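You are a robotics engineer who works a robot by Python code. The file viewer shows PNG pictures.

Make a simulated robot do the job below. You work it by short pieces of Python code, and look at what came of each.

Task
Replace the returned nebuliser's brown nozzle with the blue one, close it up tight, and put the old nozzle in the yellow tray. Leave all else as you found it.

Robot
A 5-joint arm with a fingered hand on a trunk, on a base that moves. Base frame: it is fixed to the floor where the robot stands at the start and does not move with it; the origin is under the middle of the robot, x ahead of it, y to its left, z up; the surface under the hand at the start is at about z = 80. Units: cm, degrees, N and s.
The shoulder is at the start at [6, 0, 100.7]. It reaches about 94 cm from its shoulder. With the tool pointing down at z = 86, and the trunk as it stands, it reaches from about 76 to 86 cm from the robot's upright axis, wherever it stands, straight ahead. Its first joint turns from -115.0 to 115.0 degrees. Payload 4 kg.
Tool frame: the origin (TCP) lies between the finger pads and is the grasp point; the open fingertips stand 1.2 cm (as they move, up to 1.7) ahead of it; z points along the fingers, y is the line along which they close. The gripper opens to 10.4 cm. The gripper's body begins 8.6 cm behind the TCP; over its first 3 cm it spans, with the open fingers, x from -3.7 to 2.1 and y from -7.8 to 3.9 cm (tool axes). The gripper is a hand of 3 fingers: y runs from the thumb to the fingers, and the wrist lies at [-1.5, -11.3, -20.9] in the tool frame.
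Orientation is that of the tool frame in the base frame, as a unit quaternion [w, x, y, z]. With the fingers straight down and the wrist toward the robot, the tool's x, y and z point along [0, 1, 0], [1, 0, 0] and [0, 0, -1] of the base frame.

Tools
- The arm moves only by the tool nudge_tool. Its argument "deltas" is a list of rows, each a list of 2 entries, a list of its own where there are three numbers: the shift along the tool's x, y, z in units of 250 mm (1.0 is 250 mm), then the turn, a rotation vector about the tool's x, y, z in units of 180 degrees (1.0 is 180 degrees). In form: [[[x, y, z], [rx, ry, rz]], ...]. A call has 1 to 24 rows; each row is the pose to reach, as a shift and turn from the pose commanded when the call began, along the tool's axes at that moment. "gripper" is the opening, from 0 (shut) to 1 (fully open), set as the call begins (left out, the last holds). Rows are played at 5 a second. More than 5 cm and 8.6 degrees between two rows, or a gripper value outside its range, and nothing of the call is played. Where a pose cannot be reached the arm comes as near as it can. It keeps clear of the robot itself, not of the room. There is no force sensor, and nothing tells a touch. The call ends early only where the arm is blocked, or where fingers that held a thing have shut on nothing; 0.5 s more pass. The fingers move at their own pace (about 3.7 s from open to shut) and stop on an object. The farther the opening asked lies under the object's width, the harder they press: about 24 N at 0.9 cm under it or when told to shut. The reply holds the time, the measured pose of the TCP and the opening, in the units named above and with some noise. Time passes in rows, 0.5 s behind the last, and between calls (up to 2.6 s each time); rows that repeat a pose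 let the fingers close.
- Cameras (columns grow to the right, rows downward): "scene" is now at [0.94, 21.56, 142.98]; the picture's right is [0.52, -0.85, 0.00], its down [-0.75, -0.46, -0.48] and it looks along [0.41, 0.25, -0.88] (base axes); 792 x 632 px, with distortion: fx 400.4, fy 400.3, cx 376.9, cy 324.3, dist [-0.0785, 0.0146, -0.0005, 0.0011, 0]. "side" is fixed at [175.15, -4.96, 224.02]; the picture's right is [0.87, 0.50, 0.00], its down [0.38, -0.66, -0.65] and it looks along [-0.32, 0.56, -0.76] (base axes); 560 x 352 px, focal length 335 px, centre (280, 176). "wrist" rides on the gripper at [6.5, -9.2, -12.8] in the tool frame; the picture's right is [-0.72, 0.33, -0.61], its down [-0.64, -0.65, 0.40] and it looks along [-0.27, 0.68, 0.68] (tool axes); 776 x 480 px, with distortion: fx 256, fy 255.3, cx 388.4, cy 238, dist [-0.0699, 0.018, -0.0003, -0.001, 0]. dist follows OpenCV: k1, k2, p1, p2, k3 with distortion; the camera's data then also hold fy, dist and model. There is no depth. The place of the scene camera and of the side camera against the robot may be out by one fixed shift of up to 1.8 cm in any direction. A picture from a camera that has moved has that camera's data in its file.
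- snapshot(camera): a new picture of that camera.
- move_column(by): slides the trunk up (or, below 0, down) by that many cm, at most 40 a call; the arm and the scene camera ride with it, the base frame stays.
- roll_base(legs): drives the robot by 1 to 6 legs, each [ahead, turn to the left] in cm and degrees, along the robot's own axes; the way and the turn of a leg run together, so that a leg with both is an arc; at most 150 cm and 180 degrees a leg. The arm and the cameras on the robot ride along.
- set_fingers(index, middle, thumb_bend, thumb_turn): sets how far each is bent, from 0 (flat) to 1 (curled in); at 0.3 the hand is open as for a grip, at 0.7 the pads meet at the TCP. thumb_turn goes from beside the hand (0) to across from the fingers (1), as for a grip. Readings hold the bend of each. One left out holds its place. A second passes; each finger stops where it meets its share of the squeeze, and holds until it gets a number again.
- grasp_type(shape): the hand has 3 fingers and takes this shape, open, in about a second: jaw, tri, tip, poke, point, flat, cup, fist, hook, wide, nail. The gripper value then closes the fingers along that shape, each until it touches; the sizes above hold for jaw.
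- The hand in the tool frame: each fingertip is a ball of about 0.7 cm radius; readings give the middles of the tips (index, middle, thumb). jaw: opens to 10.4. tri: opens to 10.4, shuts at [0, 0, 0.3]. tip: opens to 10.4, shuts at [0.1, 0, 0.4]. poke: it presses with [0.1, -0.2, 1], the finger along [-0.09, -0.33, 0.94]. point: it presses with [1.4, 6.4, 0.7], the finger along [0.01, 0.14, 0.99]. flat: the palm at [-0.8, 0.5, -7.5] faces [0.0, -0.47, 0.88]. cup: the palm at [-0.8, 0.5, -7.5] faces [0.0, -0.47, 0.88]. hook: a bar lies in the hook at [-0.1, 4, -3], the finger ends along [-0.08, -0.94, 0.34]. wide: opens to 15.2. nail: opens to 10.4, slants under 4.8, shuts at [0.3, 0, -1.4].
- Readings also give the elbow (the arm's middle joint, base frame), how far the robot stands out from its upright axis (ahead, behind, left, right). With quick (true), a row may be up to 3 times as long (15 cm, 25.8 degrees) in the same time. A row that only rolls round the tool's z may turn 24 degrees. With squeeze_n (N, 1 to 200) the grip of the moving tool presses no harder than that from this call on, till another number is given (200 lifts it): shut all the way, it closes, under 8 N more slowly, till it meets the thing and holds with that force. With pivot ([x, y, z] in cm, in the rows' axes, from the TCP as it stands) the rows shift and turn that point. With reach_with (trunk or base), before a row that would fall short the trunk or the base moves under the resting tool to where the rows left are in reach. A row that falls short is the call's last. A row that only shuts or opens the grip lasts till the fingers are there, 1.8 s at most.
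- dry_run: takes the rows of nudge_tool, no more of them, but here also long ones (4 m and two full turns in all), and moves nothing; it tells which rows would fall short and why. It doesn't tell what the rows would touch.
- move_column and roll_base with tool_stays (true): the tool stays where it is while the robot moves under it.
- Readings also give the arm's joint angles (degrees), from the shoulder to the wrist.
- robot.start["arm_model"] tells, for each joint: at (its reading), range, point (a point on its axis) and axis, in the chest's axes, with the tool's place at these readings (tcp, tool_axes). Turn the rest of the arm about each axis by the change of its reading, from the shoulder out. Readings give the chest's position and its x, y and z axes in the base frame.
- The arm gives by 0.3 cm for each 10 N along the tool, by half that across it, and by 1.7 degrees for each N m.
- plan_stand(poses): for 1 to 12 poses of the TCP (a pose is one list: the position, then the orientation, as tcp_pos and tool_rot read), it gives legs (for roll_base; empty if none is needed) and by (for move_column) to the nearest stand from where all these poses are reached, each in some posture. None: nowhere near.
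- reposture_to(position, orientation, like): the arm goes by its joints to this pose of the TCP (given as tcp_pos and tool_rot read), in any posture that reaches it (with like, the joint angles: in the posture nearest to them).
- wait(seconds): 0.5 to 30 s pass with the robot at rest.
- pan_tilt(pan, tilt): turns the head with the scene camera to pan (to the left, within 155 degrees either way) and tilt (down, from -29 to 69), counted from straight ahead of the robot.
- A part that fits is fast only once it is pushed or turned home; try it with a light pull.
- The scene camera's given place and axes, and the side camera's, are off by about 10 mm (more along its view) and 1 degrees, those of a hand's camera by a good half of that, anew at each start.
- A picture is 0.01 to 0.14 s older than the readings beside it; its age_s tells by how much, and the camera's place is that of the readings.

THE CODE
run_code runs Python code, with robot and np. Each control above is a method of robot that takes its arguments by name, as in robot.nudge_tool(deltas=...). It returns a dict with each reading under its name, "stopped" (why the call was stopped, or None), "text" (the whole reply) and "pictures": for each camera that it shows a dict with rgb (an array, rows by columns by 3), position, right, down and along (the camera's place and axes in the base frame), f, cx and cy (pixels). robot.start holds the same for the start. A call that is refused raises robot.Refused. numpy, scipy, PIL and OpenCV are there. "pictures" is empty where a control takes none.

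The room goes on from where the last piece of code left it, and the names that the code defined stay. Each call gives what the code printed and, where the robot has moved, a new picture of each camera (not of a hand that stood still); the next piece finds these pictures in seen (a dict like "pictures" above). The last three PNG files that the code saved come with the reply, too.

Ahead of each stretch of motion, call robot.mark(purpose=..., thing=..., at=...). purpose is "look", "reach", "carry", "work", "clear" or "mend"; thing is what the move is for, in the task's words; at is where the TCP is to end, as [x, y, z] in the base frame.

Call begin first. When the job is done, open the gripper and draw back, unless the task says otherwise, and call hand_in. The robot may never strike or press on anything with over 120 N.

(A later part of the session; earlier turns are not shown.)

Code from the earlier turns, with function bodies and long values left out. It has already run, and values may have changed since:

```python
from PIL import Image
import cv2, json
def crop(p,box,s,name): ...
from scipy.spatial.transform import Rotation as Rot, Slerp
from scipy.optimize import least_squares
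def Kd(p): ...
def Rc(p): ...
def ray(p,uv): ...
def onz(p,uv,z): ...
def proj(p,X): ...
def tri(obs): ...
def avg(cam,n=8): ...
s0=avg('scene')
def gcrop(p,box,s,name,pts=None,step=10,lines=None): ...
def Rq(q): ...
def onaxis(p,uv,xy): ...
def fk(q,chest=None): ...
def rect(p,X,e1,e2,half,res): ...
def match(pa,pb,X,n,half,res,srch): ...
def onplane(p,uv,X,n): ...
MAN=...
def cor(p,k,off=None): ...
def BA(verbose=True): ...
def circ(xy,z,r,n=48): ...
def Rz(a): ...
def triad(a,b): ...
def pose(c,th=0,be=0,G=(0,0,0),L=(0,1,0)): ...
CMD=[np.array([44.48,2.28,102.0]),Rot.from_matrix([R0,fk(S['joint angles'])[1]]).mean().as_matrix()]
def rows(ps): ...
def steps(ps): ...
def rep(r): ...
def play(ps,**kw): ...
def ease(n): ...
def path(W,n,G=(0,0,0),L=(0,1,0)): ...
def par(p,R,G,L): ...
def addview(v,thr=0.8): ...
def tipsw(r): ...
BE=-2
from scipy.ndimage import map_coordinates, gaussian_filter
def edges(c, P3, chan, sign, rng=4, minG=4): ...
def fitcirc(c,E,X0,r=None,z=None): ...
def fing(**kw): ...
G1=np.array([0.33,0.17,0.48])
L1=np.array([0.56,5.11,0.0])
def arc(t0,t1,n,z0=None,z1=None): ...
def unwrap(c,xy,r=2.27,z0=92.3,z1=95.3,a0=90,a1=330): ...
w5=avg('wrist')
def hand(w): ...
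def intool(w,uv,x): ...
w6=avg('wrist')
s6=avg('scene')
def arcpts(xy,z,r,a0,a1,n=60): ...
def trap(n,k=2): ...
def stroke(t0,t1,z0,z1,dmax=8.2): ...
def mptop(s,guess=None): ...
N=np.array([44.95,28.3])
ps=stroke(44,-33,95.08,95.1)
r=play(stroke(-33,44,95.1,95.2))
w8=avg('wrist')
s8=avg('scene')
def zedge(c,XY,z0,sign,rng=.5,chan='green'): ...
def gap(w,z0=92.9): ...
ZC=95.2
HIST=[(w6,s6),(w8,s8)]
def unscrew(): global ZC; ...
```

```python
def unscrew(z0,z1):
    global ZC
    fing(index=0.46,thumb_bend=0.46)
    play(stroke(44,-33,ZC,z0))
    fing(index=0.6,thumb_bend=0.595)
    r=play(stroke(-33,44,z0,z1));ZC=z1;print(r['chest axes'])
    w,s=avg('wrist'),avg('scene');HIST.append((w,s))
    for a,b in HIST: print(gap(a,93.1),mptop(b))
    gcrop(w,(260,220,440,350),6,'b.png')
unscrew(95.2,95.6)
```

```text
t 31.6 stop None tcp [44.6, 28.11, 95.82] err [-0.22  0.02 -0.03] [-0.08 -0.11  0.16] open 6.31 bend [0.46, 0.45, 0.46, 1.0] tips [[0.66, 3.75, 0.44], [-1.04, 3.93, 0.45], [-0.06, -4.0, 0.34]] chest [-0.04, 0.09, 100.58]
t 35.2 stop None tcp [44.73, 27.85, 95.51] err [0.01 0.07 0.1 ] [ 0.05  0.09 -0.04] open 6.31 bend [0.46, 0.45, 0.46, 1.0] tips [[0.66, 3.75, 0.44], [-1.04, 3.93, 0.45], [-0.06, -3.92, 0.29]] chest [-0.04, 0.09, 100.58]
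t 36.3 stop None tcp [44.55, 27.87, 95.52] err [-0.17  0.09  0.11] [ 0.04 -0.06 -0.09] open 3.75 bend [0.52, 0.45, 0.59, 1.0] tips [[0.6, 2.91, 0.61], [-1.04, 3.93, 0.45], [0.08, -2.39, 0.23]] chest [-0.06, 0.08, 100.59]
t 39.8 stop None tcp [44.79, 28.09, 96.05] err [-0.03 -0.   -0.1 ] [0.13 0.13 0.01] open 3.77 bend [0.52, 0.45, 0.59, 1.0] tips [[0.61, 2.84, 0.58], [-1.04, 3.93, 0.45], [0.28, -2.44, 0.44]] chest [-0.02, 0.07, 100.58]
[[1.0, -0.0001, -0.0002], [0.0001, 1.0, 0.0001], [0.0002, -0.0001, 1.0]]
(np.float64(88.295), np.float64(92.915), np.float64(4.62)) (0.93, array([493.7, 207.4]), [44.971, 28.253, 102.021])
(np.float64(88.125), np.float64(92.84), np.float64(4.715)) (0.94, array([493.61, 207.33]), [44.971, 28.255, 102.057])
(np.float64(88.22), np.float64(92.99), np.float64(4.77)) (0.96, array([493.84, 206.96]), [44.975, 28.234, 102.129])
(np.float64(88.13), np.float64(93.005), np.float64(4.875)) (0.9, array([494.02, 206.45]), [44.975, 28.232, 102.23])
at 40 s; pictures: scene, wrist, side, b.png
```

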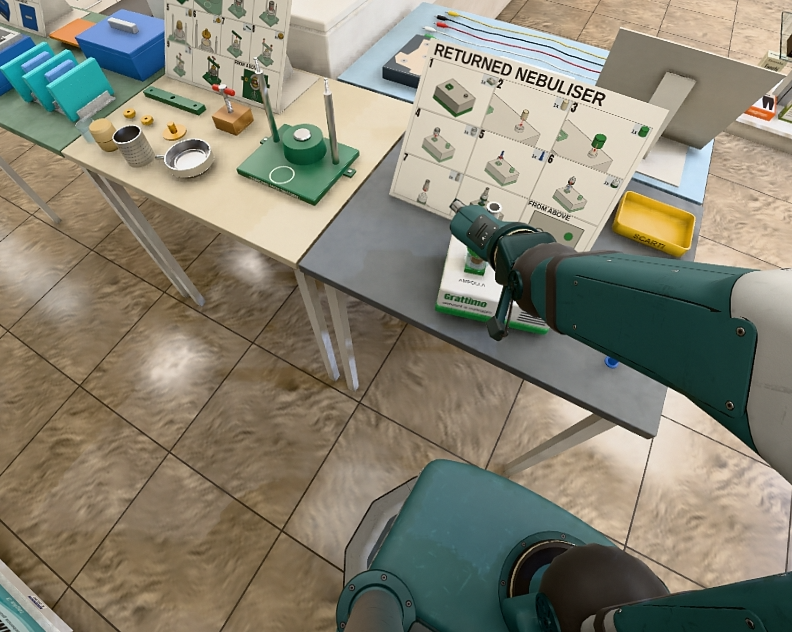

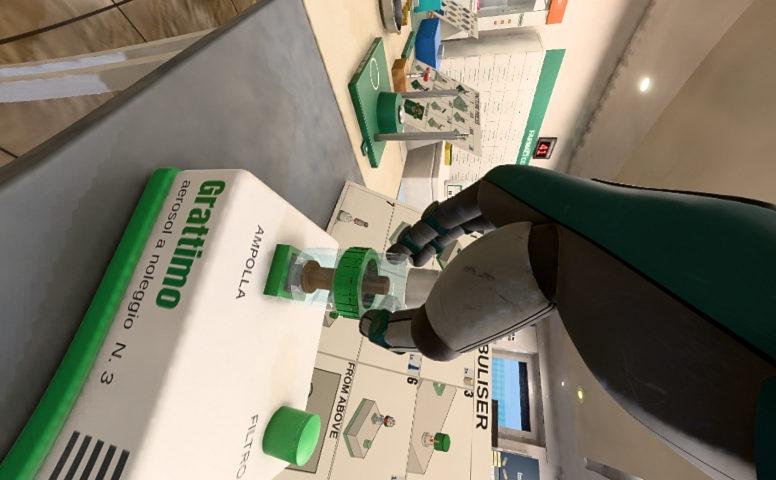

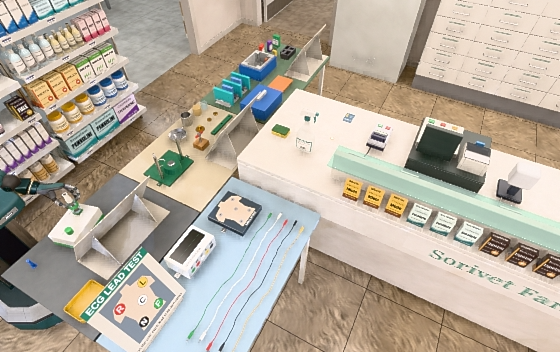

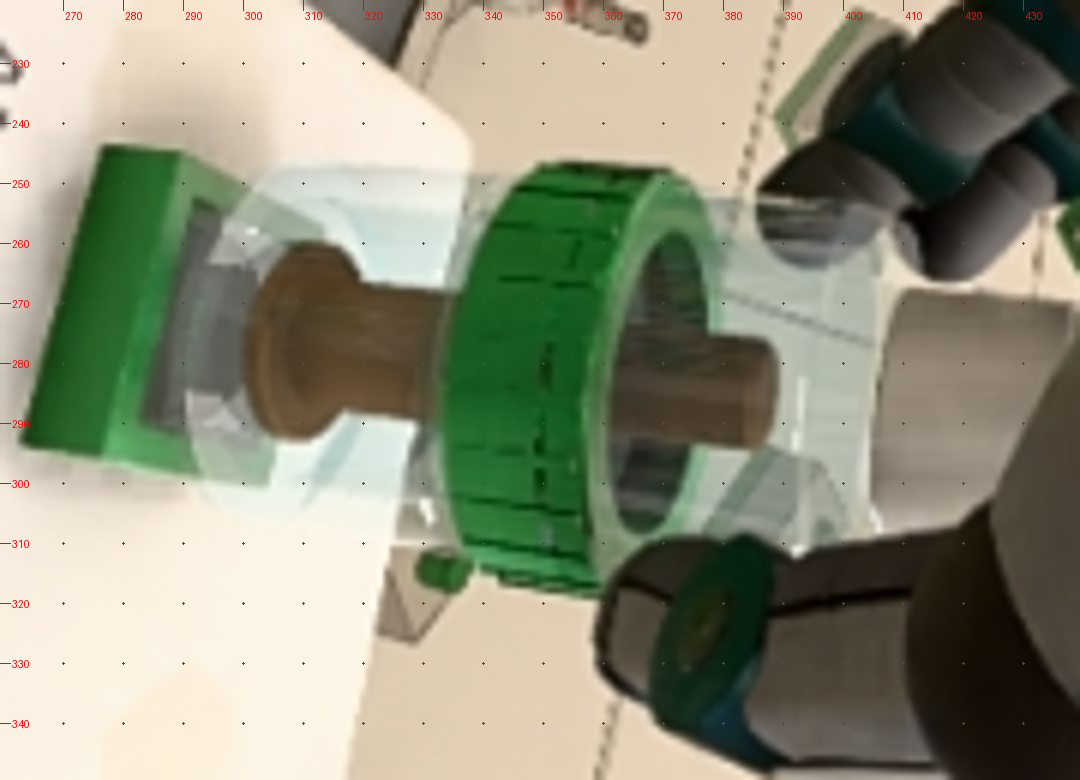

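```python
unscrew(95.3,95.7)
```

```text
t 41.0 stop None tcp [44.76, 28.0, 96.07] err [-0.06 -0.09 -0.08] [0.13 0.13 0.01] open 6.24 bend [0.46, 0.45, 0.46, 1.0] tips [[0.61, 3.82, 0.41], [-1.04, 3.93, 0.45], [-0.12, -3.9, 0.32]] chest [-0.04, 0.09, 100.58]
t 44.6 stop None tcp [44.61, 27.79, 95.43] err [-0.11  0.01 -0.08] [-0.09  0.26  0.  ] open 6.24 bend [0.46, 0.45, 0.46, 1.0] tips [[0.61, 3.82, 0.41], [-1.04, 3.93, 0.45], [-0.12, -3.9, 0.32]] chest [-0.04, 0.09, 100.58]
t 45.8 stop None tcp [44.62, 27.78, 95.45] err [-0.1   0.   -0.06] [-0.19  0.31  0.11] open 3.72 bend [0.53, 0.45, 0.59, 1.0] tips [[0.71, 2.82, 0.49], [-1.04, 3.93, 0.45], [0.12, -2.44, 0.41]] chest [-0.04, 0.08, 100.58]
t 49.3 stop None tcp [44.85, 28.1, 96.25] err [ 0.03  0.01 -0.  ] [ 0.16 -0.02 -0.11] open 3.71 bend [0.54, 0.45, 0.59, 1.0] tips [[0.71, 2.82, 0.49], [-1.06, 4.0, 0.34], [0.12, -2.44, 0.41]] chest [-0.02, 0.09, 100.58]
[[1.0, 0.0, -0.0003], [0.0, 1.0, -0.0001], [0.0003, 0.0001, 1.0]]
(np.float64(88.295), np.float64(92.915), np.float64(4.62)) (0.93, array([493.7, 207.4]), [44.971, 28.253, 102.021])
(np.float64(88.125), np.float64(92.84), np.float64(4.715)) (0.94, array([493.61, 207.33]), [44.971, 28.255, 102.057])
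(np.float64(88.22), np.float64(92.99), np.float64(4.77)) (0.96, array([493.84, 206.96]), [44.975, 28.234, 102.129])
(np.float64(88.13), np.float64(93.005), np.float64(4.875)) (0.9, array([494.02, 206.45]), [44.975, 28.232, 102.23])
(np.float64(88.225), np.float64(93.16), np.float64(4.935)) (0.9, array([494.35, 206.38]), [44.978, 28.216, 102.264])
at 49 s; pictures: scene, wrist, side, b.png
```

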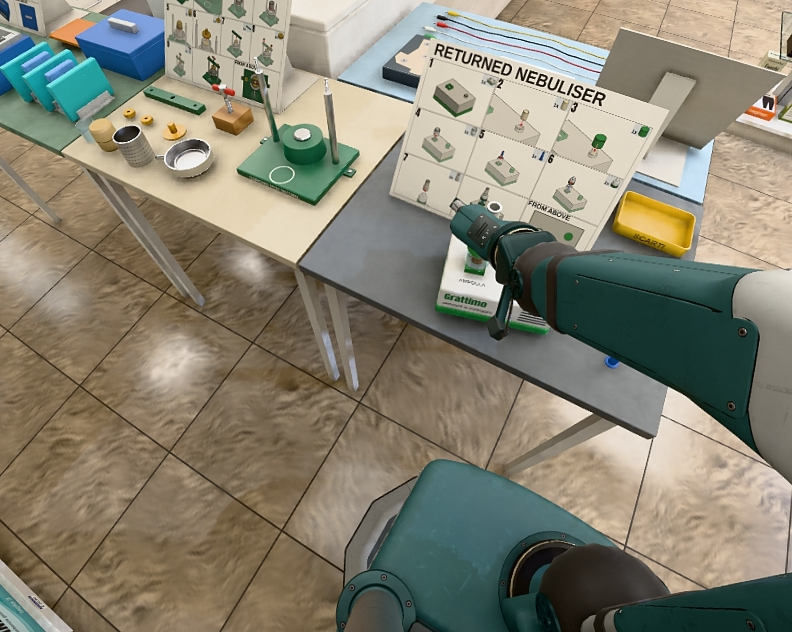

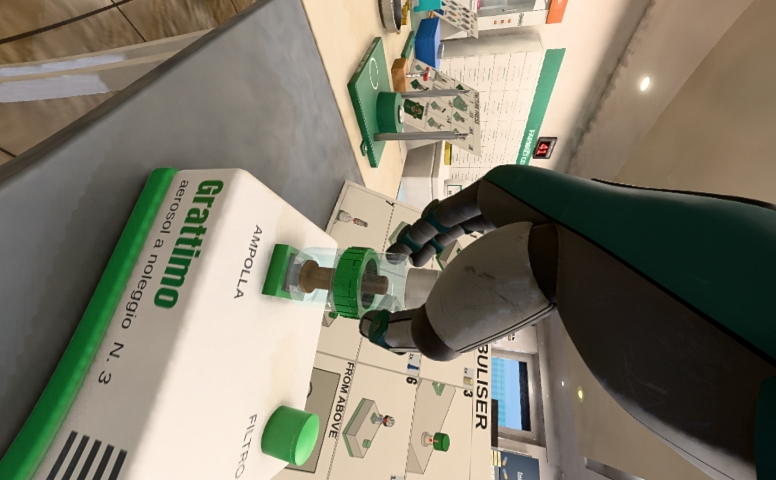

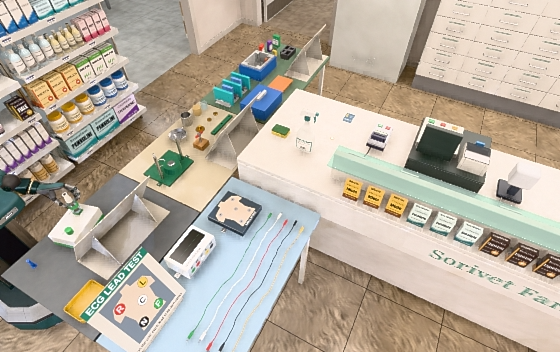

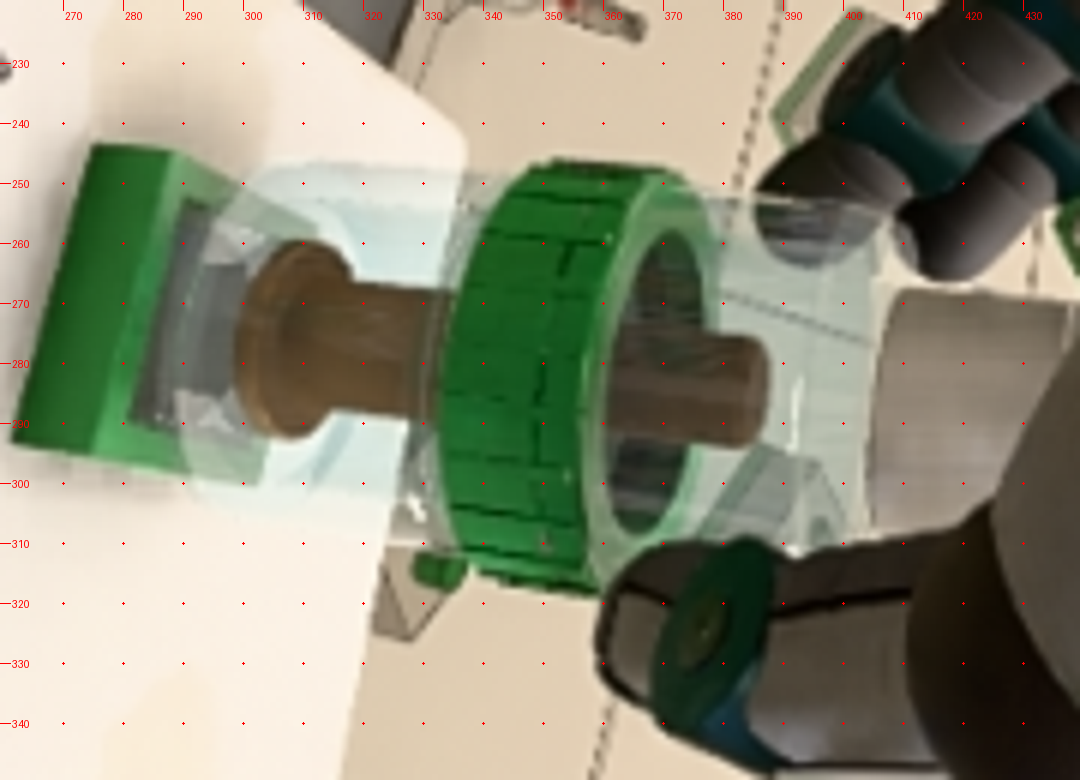

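```python
unscrew(95.35,95.75)
```

```text
t 50.4 stop None tcp [44.71, 28.15, 96.23] err [-0.11  0.06 -0.02] [ 0.16 -0.02 -0.11] open 6.37 bend [0.46, 0.45, 0.45, 1.0] tips [[0.63, 3.78, 0.45], [-1.06, 3.91, 0.43], [-0.19, -4.01, 0.35]] chest [-0.04, 0.09, 100.58]
t 54.1 stop None tcp [44.63, 27.7, 95.37] err [-0.09 -0.08 -0.19] [-0.02  0.17 -0.02] open 6.32 bend [0.46, 0.45, 0.46, 1.0] tips [[0.63, 3.78, 0.45], [-1.06, 3.91, 0.43], [-0.24, -3.92, 0.34]] chest [-0.04, 0.09, 100.58]
t 55.3 stop None tcp [44.6, 27.65, 95.4] err [-0.12 -0.13 -0.16] [-0.2   0.16  0.06] open 3.73 bend [0.53, 0.45, 0.6, 1.0] tips [[0.67, 2.9, 0.5], [-1.06, 3.91, 0.43], [0.16, -2.3, 0.42]] chest [-0.06, 0.08, 100.58]
t 58.8 stop None tcp [44.68, 28.03, 96.18] err [-0.14 -0.06 -0.12] [-0.02 -0.49  0.19] open 3.73 bend [0.53, 0.45, 0.6, 1.0] tips [[0.71, 2.83, 0.51], [-1.06, 3.91, 0.43], [0.07, -2.46, 0.42]] chest [-0.01, 0.07, 100.58]
[[1.0, -0.0001, -0.0003], [0.0001, 1.0, 0.0002], [0.0003, -0.0002, 1.0]]
(np.float64(88.295), np.float64(92.915), np.float64(4.62)) (0.93, array([493.7, 207.4]), [44.971, 28.253, 102.021])
(np.float64(88.125), np.float64(92.84), np.float64(4.715)) (0.94, array([493.61, 207.33]), [44.971, 28.255, 102.057])
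(np.float64(88.22), np.float64(92.99), np.float64(4.77)) (0.96, array([493.84, 206.96]), [44.975, 28.234, 102.129])
(np.float64(88.13), np.float64(93.005), np.float64(4.875)) (0.9, array([494.02, 206.45]), [44.975, 28.232, 102.23])
(np.float64(88.225), np.float64(93.16), np.float64(4.935)) (0.9, array([494.35, 206.38]), [44.978, 28.216, 102.264])
(np.float64(88.05), np.float64(93.075), np.float64(5.025)) (0.89, array([494.26, 205.75]), [44.977, 28.221, 102.373])
at 59 s; pictures: scene, wrist, side, b.png
```

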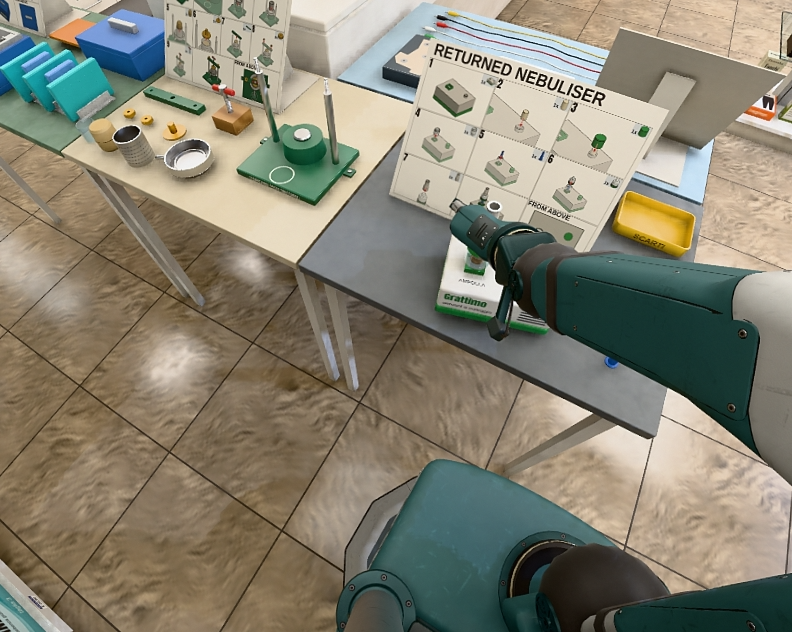

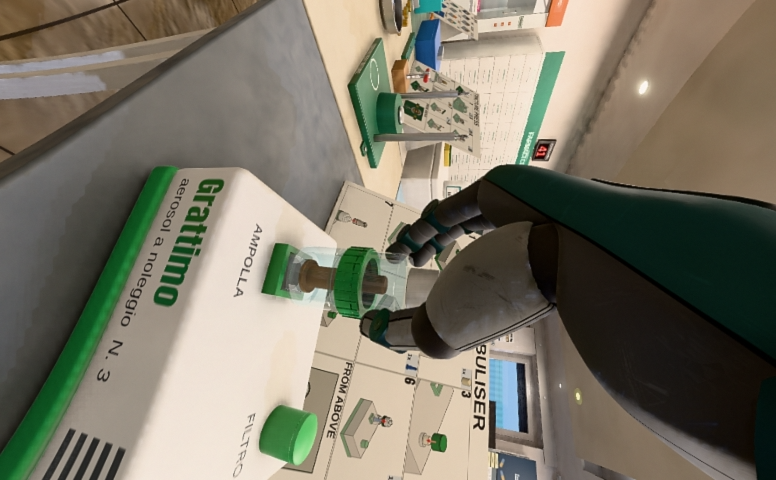

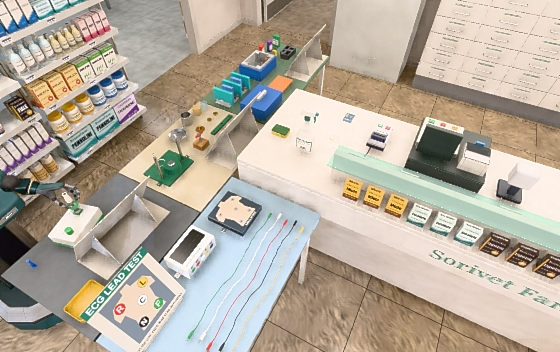

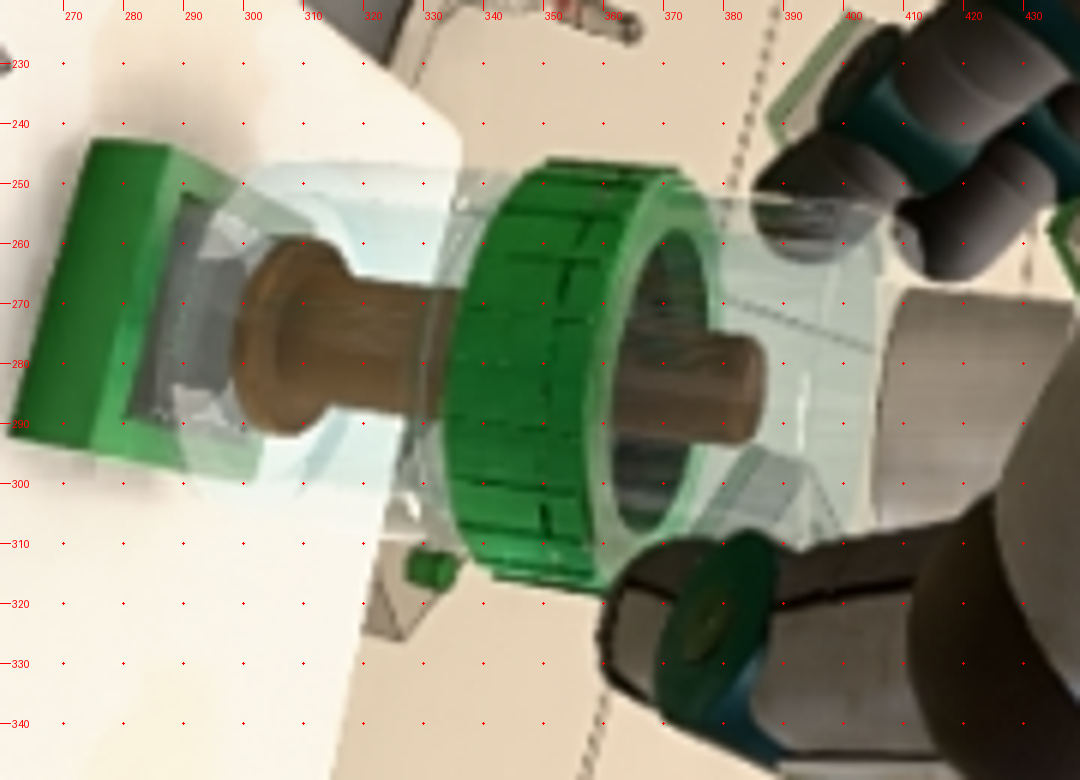

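```python
fing(index=0.46,thumb_bend=0.46)
play(stroke(44,-33,ZC,95.45))
fing(index=0.6,thumb_bend=0.595)
r=play(stroke(-33,18,95.45,95.85));ZC=95.85;print(r['chest axes'])
w,s=avg('wrist'),avg('scene');print(gap(w,93.4),gap(w5,92.8))
gcrop(w,(260,200,500,360),5,'b.png',lines=[proj(cor(w,'w'),circ([45.05,28.3],*p)) for p in[(93.3,2.2),(102.35,1.05)]])
gcrop(s,(430,190,540,300),8,'c.png')
```

```text
t 59.9 stop None tcp [44.65, 28.09, 96.25] err [-0.17 -0.   -0.05] [ 0.01 -0.23  0.2 ] open 6.27 bend [0.47, 0.45, 0.46, 1.0] tips [[0.57, 3.77, 0.32], [-1.06, 3.91, 0.43], [-0.16, -3.89, 0.25]] chest [-0.04, 0.09, 100.58]
t 63.5 stop None tcp [44.65, 27.75, 95.55] err [-0.07 -0.03 -0.11] [-0.1   0.1  -0.04] open 6.25 bend [0.47, 0.45, 0.46, 1.0] tips [[0.57, 3.77, 0.32], [-1.06, 3.91, 0.43], [-0.16, -3.89, 0.25]] chest [-0.03, 0.09, 100.58]
t 64.8 stop None tcp [44.68, 27.76, 95.51] err [-0.04 -0.02 -0.15] [-0.28  0.09  0.04] open 3.69 bend [0.54, 0.45, 0.59, 1.0] tips [[0.68, 2.66, 0.54], [-1.06, 3.91, 0.43], [0.14, -2.38, 0.39]] chest [-0.03, 0.08, 100.58]
t 67.2 stop None tcp [45.08, 27.89, 96.27] err [ 0.09 -0.1  -0.1 ] [ 0.01 -0.07  0.03] open 3.66 bend [0.54, 0.45, 0.6, 1.0] tips [[0.68, 2.66, 0.54], [-1.06, 3.91, 0.43], [0.22, -2.39, 0.44]] chest [0.0, 0.1, 100.58]
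[[1.0, -0.0001, -0.0004], [0.0001, 1.0, -0.0002], [0.0004, 0.0002, 1.0]]
(np.float64(88.32), np.float64(93.28), np.float64(4.96)) (np.float64(88.225), np.float64(92.735), np.float64(4.51))
at 67 s; pictures: scene, wrist, side, b.png, c.png
```

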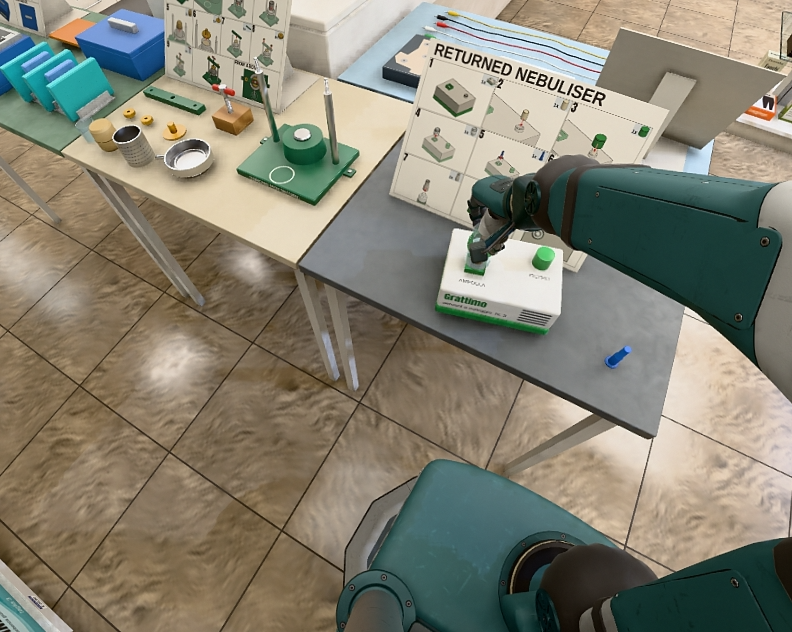

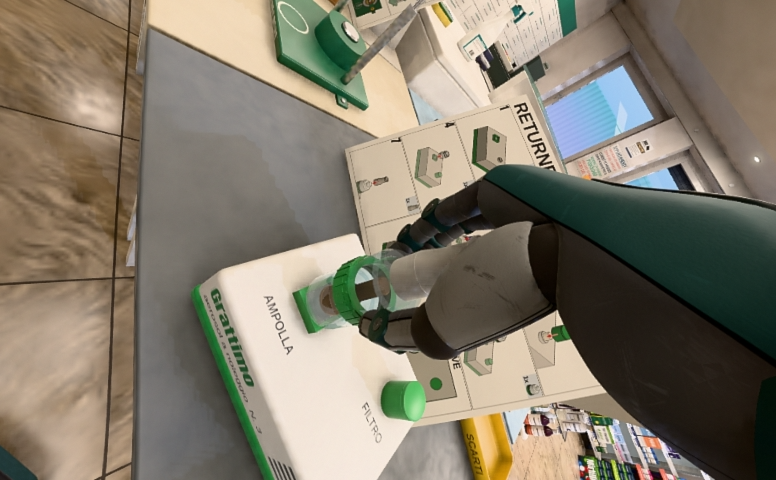

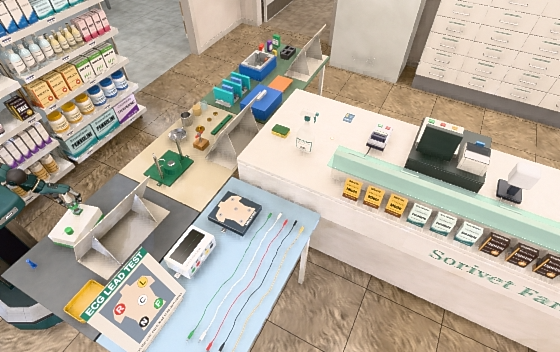

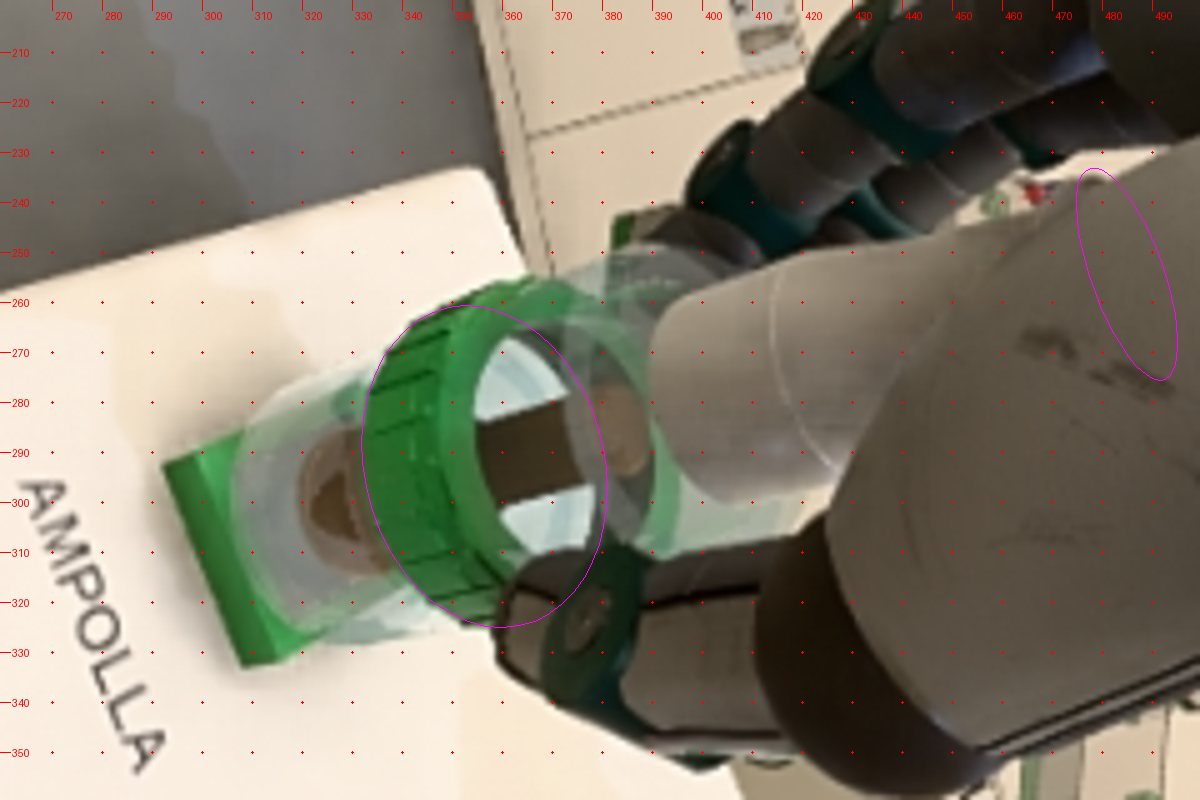

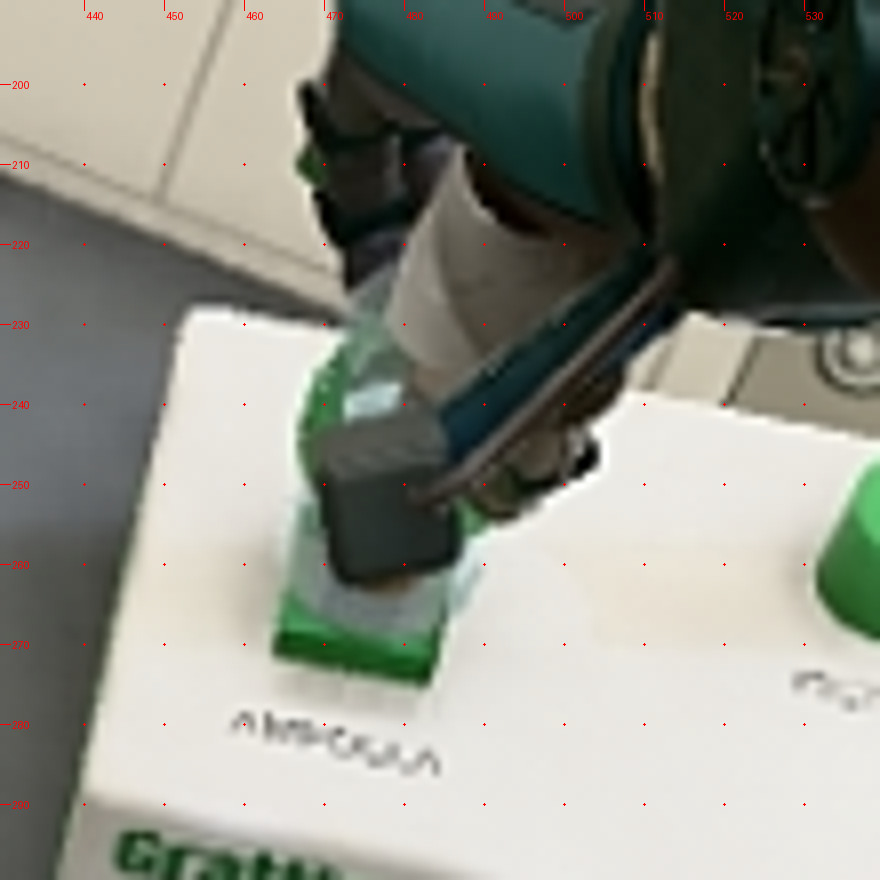

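```python
r=play(stroke(18,44,ZC,ZC));print(r['chest axes'])
w,s=avg('wrist'),avg('scene');HIST.append((w,s))
for a,b in HIST[-3:]: print(gap(a,93.3),mptop(b))
gcrop(w,(260,220,440,350),6,'b.png')
```

```text
t 69.2 stop None tcp [44.65, 28.06, 96.48] err [-0.17 -0.03  0.08] [-0.01  0.14  0.07] open 3.65 bend [0.54, 0.45, 0.6, 1.0] tips [[0.66, 2.8, 0.37], [-1.06, 3.91, 0.43], [0.05, -2.47, 0.35]] chest [-0.04, 0.09, 100.58]
[[1.0, 0.0, 0.0], [0.0, 1.0, -0.0001], [0.0, 0.0001, 1.0]]
(np.float64(88.225), np.float64(93.16), np.float64(4.935)) (0.9, array([494.35, 206.38]), [44.978, 28.216, 102.264])
(np.float64(88.05), np.float64(93.075), np.float64(5.025)) (0.89, array([494.26, 205.75]), [44.977, 28.221, 102.373])
(np.float64(88.23), np.float64(93.285), np.float64(5.055)) (0.82, array([491.93, 208.69]), [44.936, 28.443, 101.713])
at 69 s; pictures: scene, wrist, side, b.png
```

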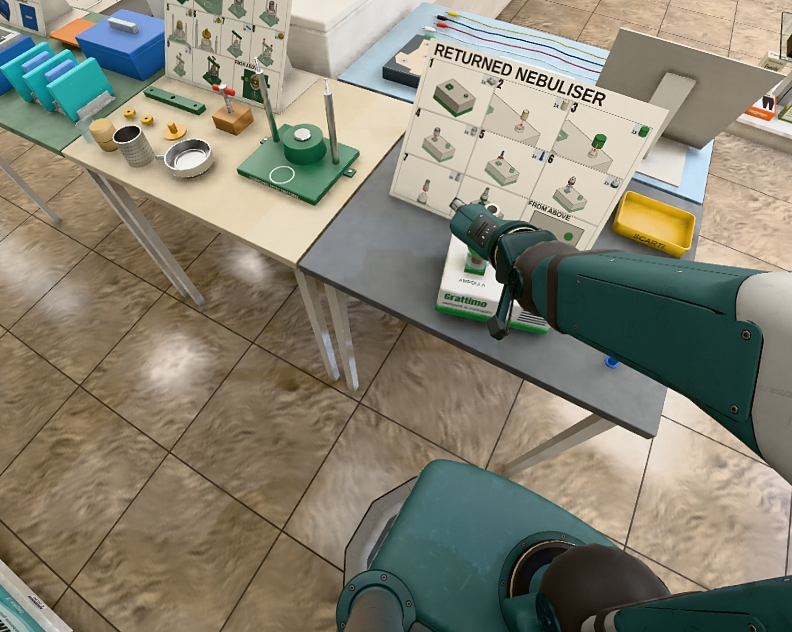

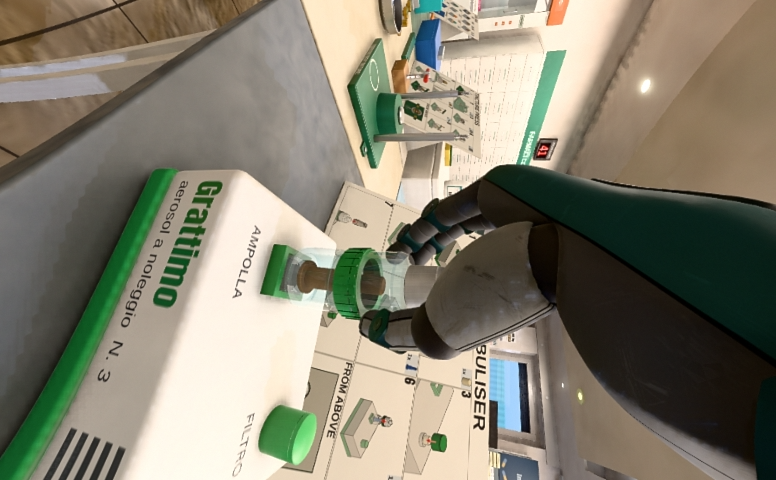

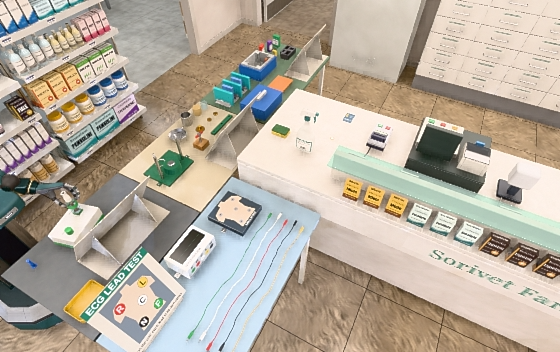

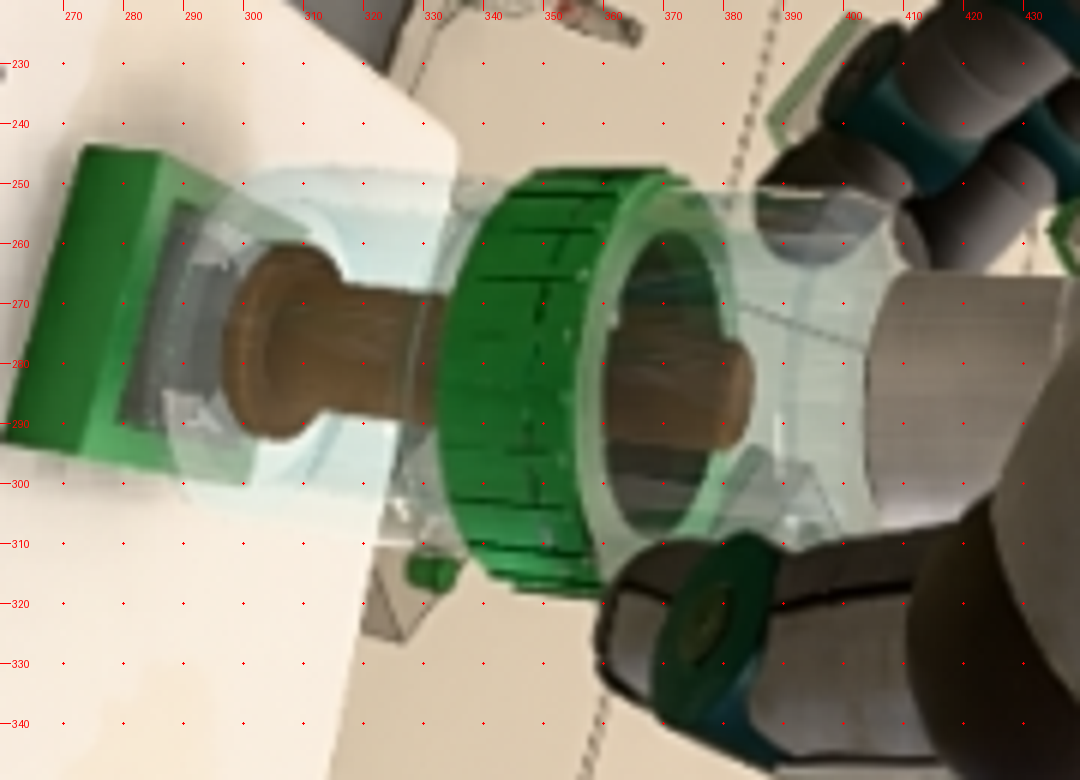

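```python
NA=np.array([45.02,28.3])
def circ3(C,u,r,a0=0,a1=360,n=60):
    u=np.array(u,float)/np.linalg.norm(u);e1=np.array([1.,0,0])-u[0]*u;e1/=np.linalg.norm(e1);e2=np.cross(u,e1);t=np.radians(np.linspace(a0,a1,n))
    return C+r*(np.cos(t)[:,None]*e1+np.sin(t)[:,None]*e2)
def cres(c,E,C,u,r):
    D=np.array([ray(c,e)[1] for e in E]) if E.shape[1]==2 else E
    o=c['position'];P_=o+D*(((C-o)@u)/(D@u))[:,None];d=P_-C;Q=C+r*d/np.linalg.norm(d,axis=1)[:,None]
    t=np.cross(u,d);n=np.cross(t,D);n/=np.linalg.norm(n,axis=1)[:,None];return np.sum((Q-o)*n,1)
wa,sa=HIST[-2];wb,sb=HIST[-1]
for (w,s),zz,u0 in((HIST[-3],94.6,[0,0,1]),(HIST[-2],94.5,[0,0,1]),(HIST[-1],94.85,[-.09,.03,1])):
    c=cor(w,'w');C=onaxis(c,(369.5,283),NA);u=np.array(u0,float)
    for it in range(3):
        E=edges(c,circ3(C,u,1.6,50,350),'green',1,3);D=np.array([ray(c,e)[1] for e in E])
        def f(x):
            u=np.r_[x[3:5],1];u/=np.linalg.norm(u);return cres(c,D,x[:3],u,1.6)/.01
        x=least_squares(f,np.r_[C,u[:2]],loss='soft_l1').x;C=x[:3];u=np.r_[x[3:5],1]
    print(C,np.degrees(u[:2]))
    print('mp',onz(cor(s,'s'),mptop(s)[1],C[2]+7.75))
gcrop(wb,(320,235,450,335),8,'a.png',pts=E,lines=[proj(c,circ3(C,u,1.6))])
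gcrop(sb,(470,190,520,230),16,'b.png',pts=[mptop(sb)[1]])
cs=cor(s0,'s')
for n,uv in(('FL',(439,289)),('FR',(560,315)),('BR',(563,249)),('BL',(452.5,227.5))): print(n,onz(cs,uv,88.3))
for n,uv in(('tray',(626,191)),('tray',(695,215)),('tray',(691,246)),('tray',(616,221))): print(n,onz(cs,uv,83))
```

```text
[45.37 28.43 94.47] [-0.92  0.07]
mp [ 45.02  28.22 102.22]
[45.4  28.48 94.4 ] [-0.61  0.16]
mp [ 45.21  28.26 102.15]
[44.91 28.33 94.91] [-6.14  0.76]
mp [ 43.96  28.26 102.66]
FL [37.54 31.33 88.3 ]
FR [43.17 12.38 88.3 ]
BR [56.41 16.35 88.3 ]
BL [50.66 35.3  88.3 ]
tray [84.5   9.15 83.  ]
tray [85.63 -5.52 83.  ]
tray [76.31 -6.24 83.  ]
tray [74.56  8.82 83.  ]
at 69 s; pictures: a.png, b.png
```

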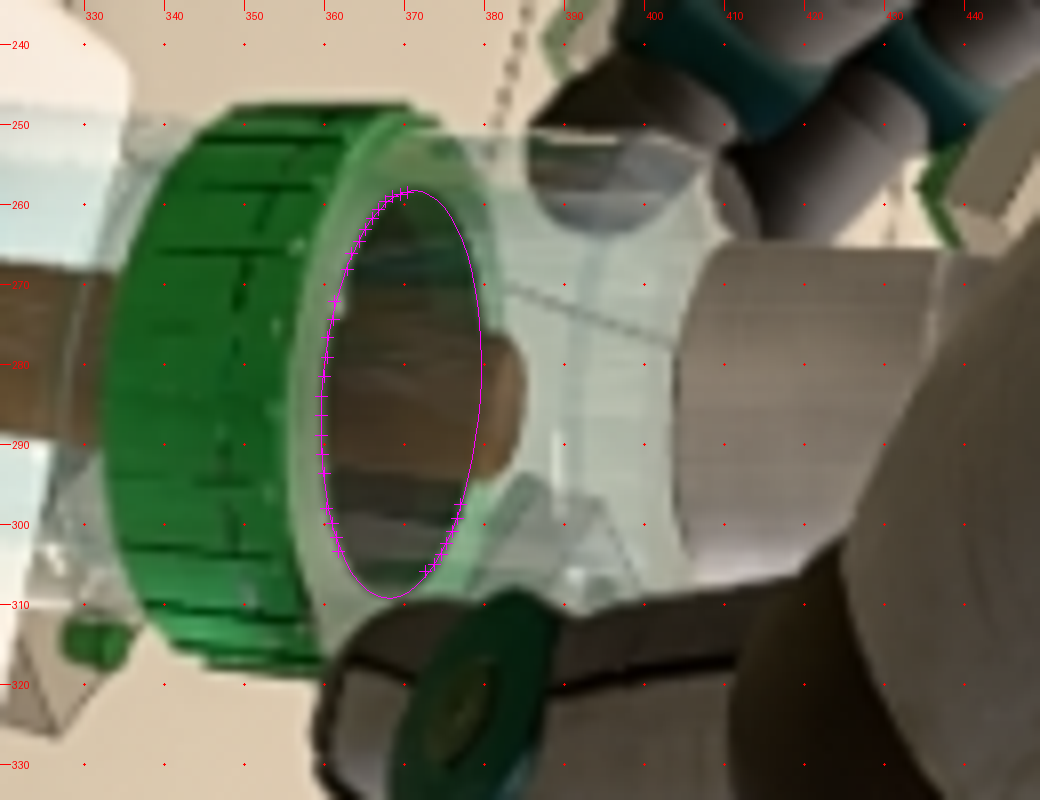

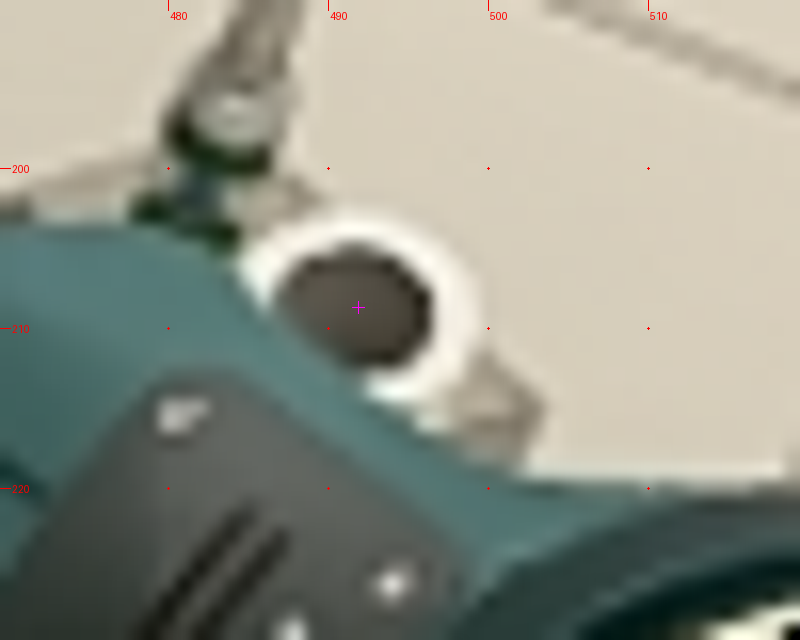

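```python
UT=CMD[1].T@np.array([-np.radians(6),np.radians(.6),1]);UT/=np.linalg.norm(UT)
def upright(UT,G,L,x0):
    return least_squares(lambda x:(pose([45,28,95],x[0],x[1],G,L)[1]@UT)[:2],x0).x
tb=upright(UT,G1,L1,[41,-2]);print(tb)
PARK=np.array([42.5,49.])
robot.mark(purpose='carry',thing="nebuliser's top",at=[42.5,49.,83.])
ps=path([[*N,ZC,44,BE],[*N,ZC+.8,*tb],[*N,ZC+4.5,*tb]],7,G1,L1);print(steps(ps))
r=play(ps);print(r['chest axes'])
w9,s9=avg('wrist'),avg('scene')
gcrop(w9,(200,200,450,350),5,'a.png')
```

```text
[41.02 -1.76]
(np.float64(1.0940918127450203), np.float64(4.0817426691230185))
t 70.9 stop None tcp [44.72, 28.05, 100.81] err [-0.14 -0.04 -0.1 ] [-0.17  0.05 -0.05] open 3.65 bend [0.54, 0.45, 0.6, 1.0] tips [[0.66, 2.8, 0.37], [-1.06, 3.91, 0.43], [0.23, -2.35, 0.42]] chest [-0.04, 0.09, 100.58]
[[1.0, 0.0, 0.0], [0.0, 1.0, -0.0001], [0.0, 0.0001, 1.0]]
at 71 s; pictures: scene, wrist, side, a.png
```

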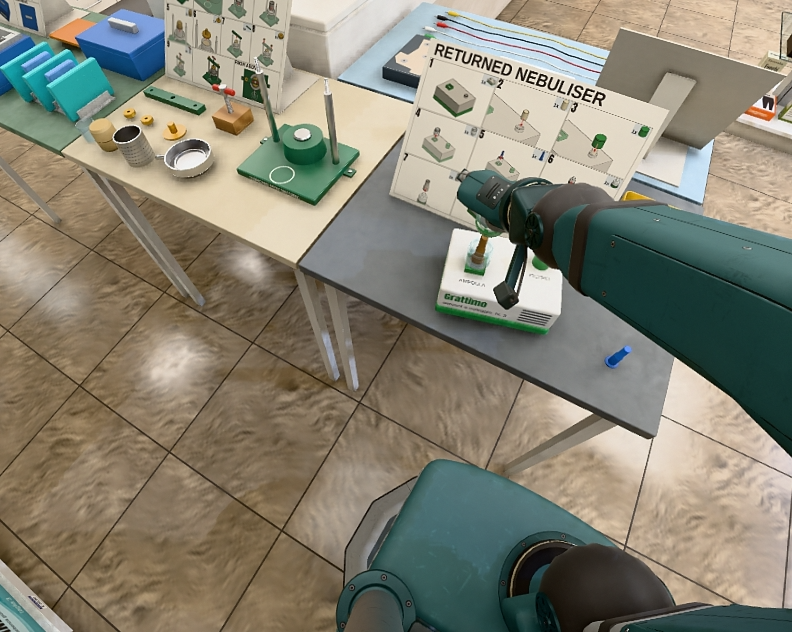

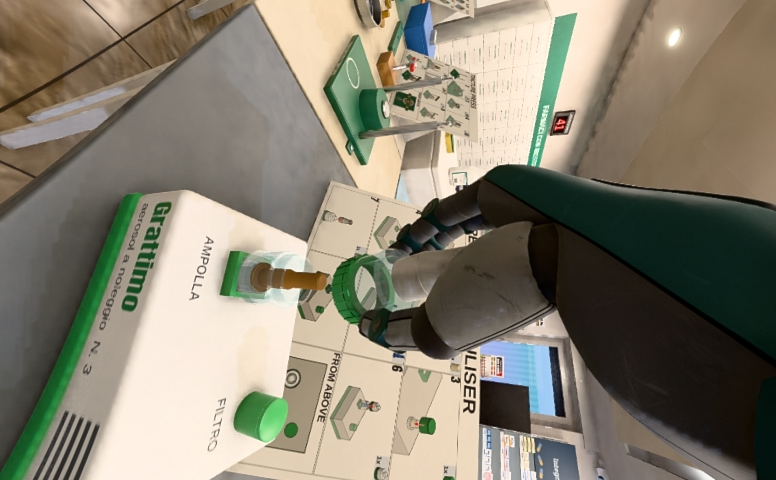

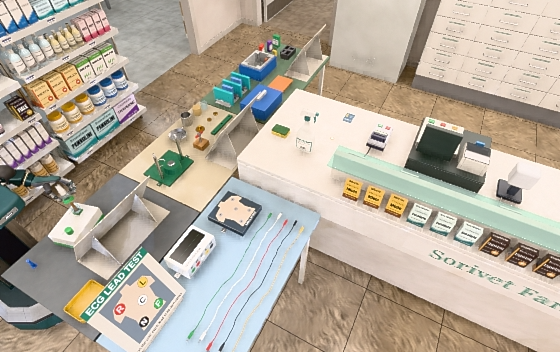

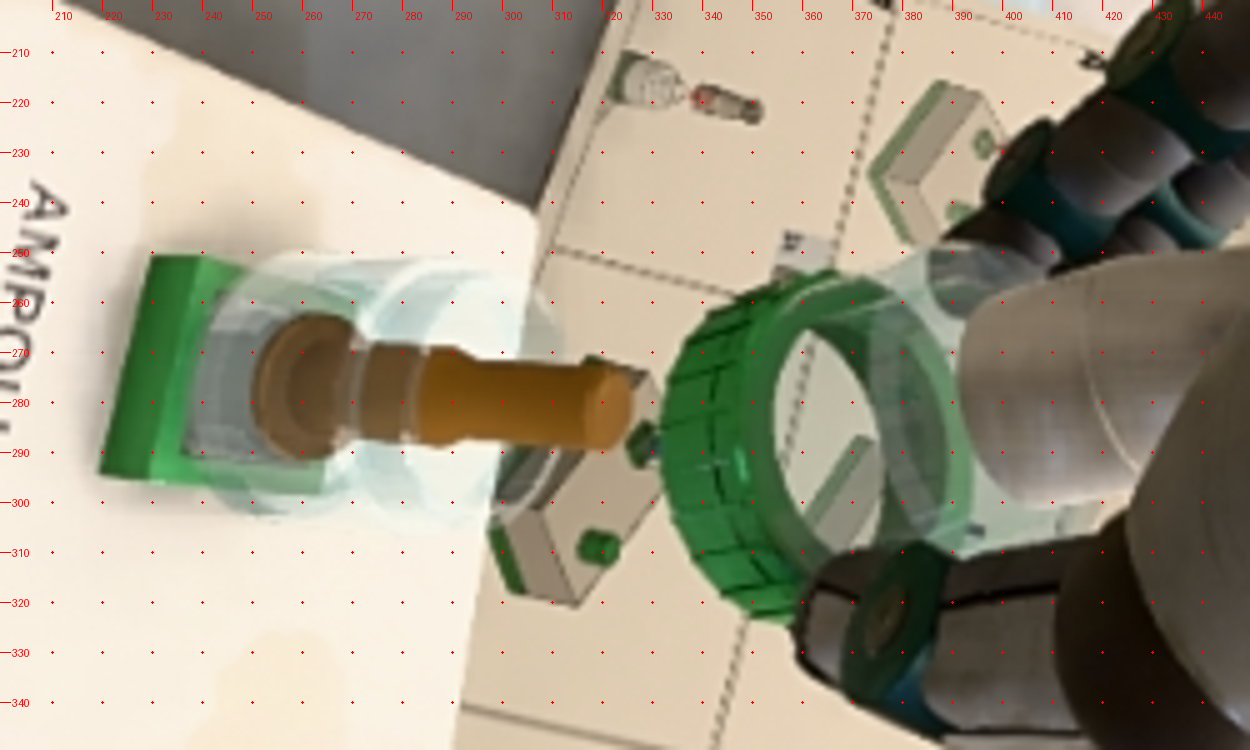

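```python
def topfit(w,C,u,a0=0,a1=360,b0=125,b1=250,name='a.png'):
    c=cor(w,'w');C=np.array(C,float);u=np.array(u,float)/np.linalg.norm(u)
    for it in range(4):
        E=edges(c,circ3(C,u,1.6,a0,a1),'green',1,4 if it<2 else 2,8);D=np.array([ray(c,e)[1] for e in E])
        E2=edges(c,circ3(C-1.42*u,u,2.2,b0,b1),'green',-1,4 if it<2 else 2,8);D2=np.array([ray(c,e)[1] for e in E2])
        def f(x):
            u=np.r_[x[3:5],1];u/=np.linalg.norm(u);return np.r_[cres(c,D,x[:3],u,1.58)/.02,cres(c,D2,x[:3]-1.42*u,u,2.2)/.02]
        x=least_squares(f,np.r_[C,u[:2]/u[2]],loss='cauchy').x;C=x[:3];u=np.r_[x[3:5],1];u/=np.linalg.norm(u)
    gcrop(w,(310,220,500,345),6,name,pts=np.r_[E,E2],lines=[proj(c,circ3(C+h*u,u,r_)) for h,r_ in((0,1.58),(-1.42,2.2),(2.75,1.25),(4.1,1.25),(7.75,1.05))])
    return C,u
p_,R_=pose([*N,95.85],17,BE,G1,L1)
Ct=R_.T@(np.array([*NA,94.7])-p_);ut=R_[2]
C,u=topfit(w9,CMD[0]+CMD[1]@Ct,CMD[1]@ut)
p,R=hand(w9);print(C,u,R.T@(C-p),R.T@u,upright(R.T@u,G1,L1,[17,-2]))
print(list(r['pictures']))
ims=[robot.snapshot(camera='wrist')['pictures']['wrist'] for _ in range(3)]+[seen['wrist']]+([r['pictures']['wrist']] if 'wrist' in r['pictures'] else [])
print([i['age_s'] for i in ims])
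Image.fromarray(np.vstack([i['rgb'][230:330,320:500] for i in ims[-3:]])).resize((720,1200)).save('b.png')
gcrop(s9,(440,150,560,290),7,'c.png')
```

```text
[44.4  27.98 99.95] [-0.51  0.06  0.86] [ 0.99 -0.21  0.56] [-0.12 -0.   -0.99] [15.02  0.77]
[]
[0.022, 0.022, 0.022, 0.022]
at 71 s; pictures: a.png, b.png, c.png
```

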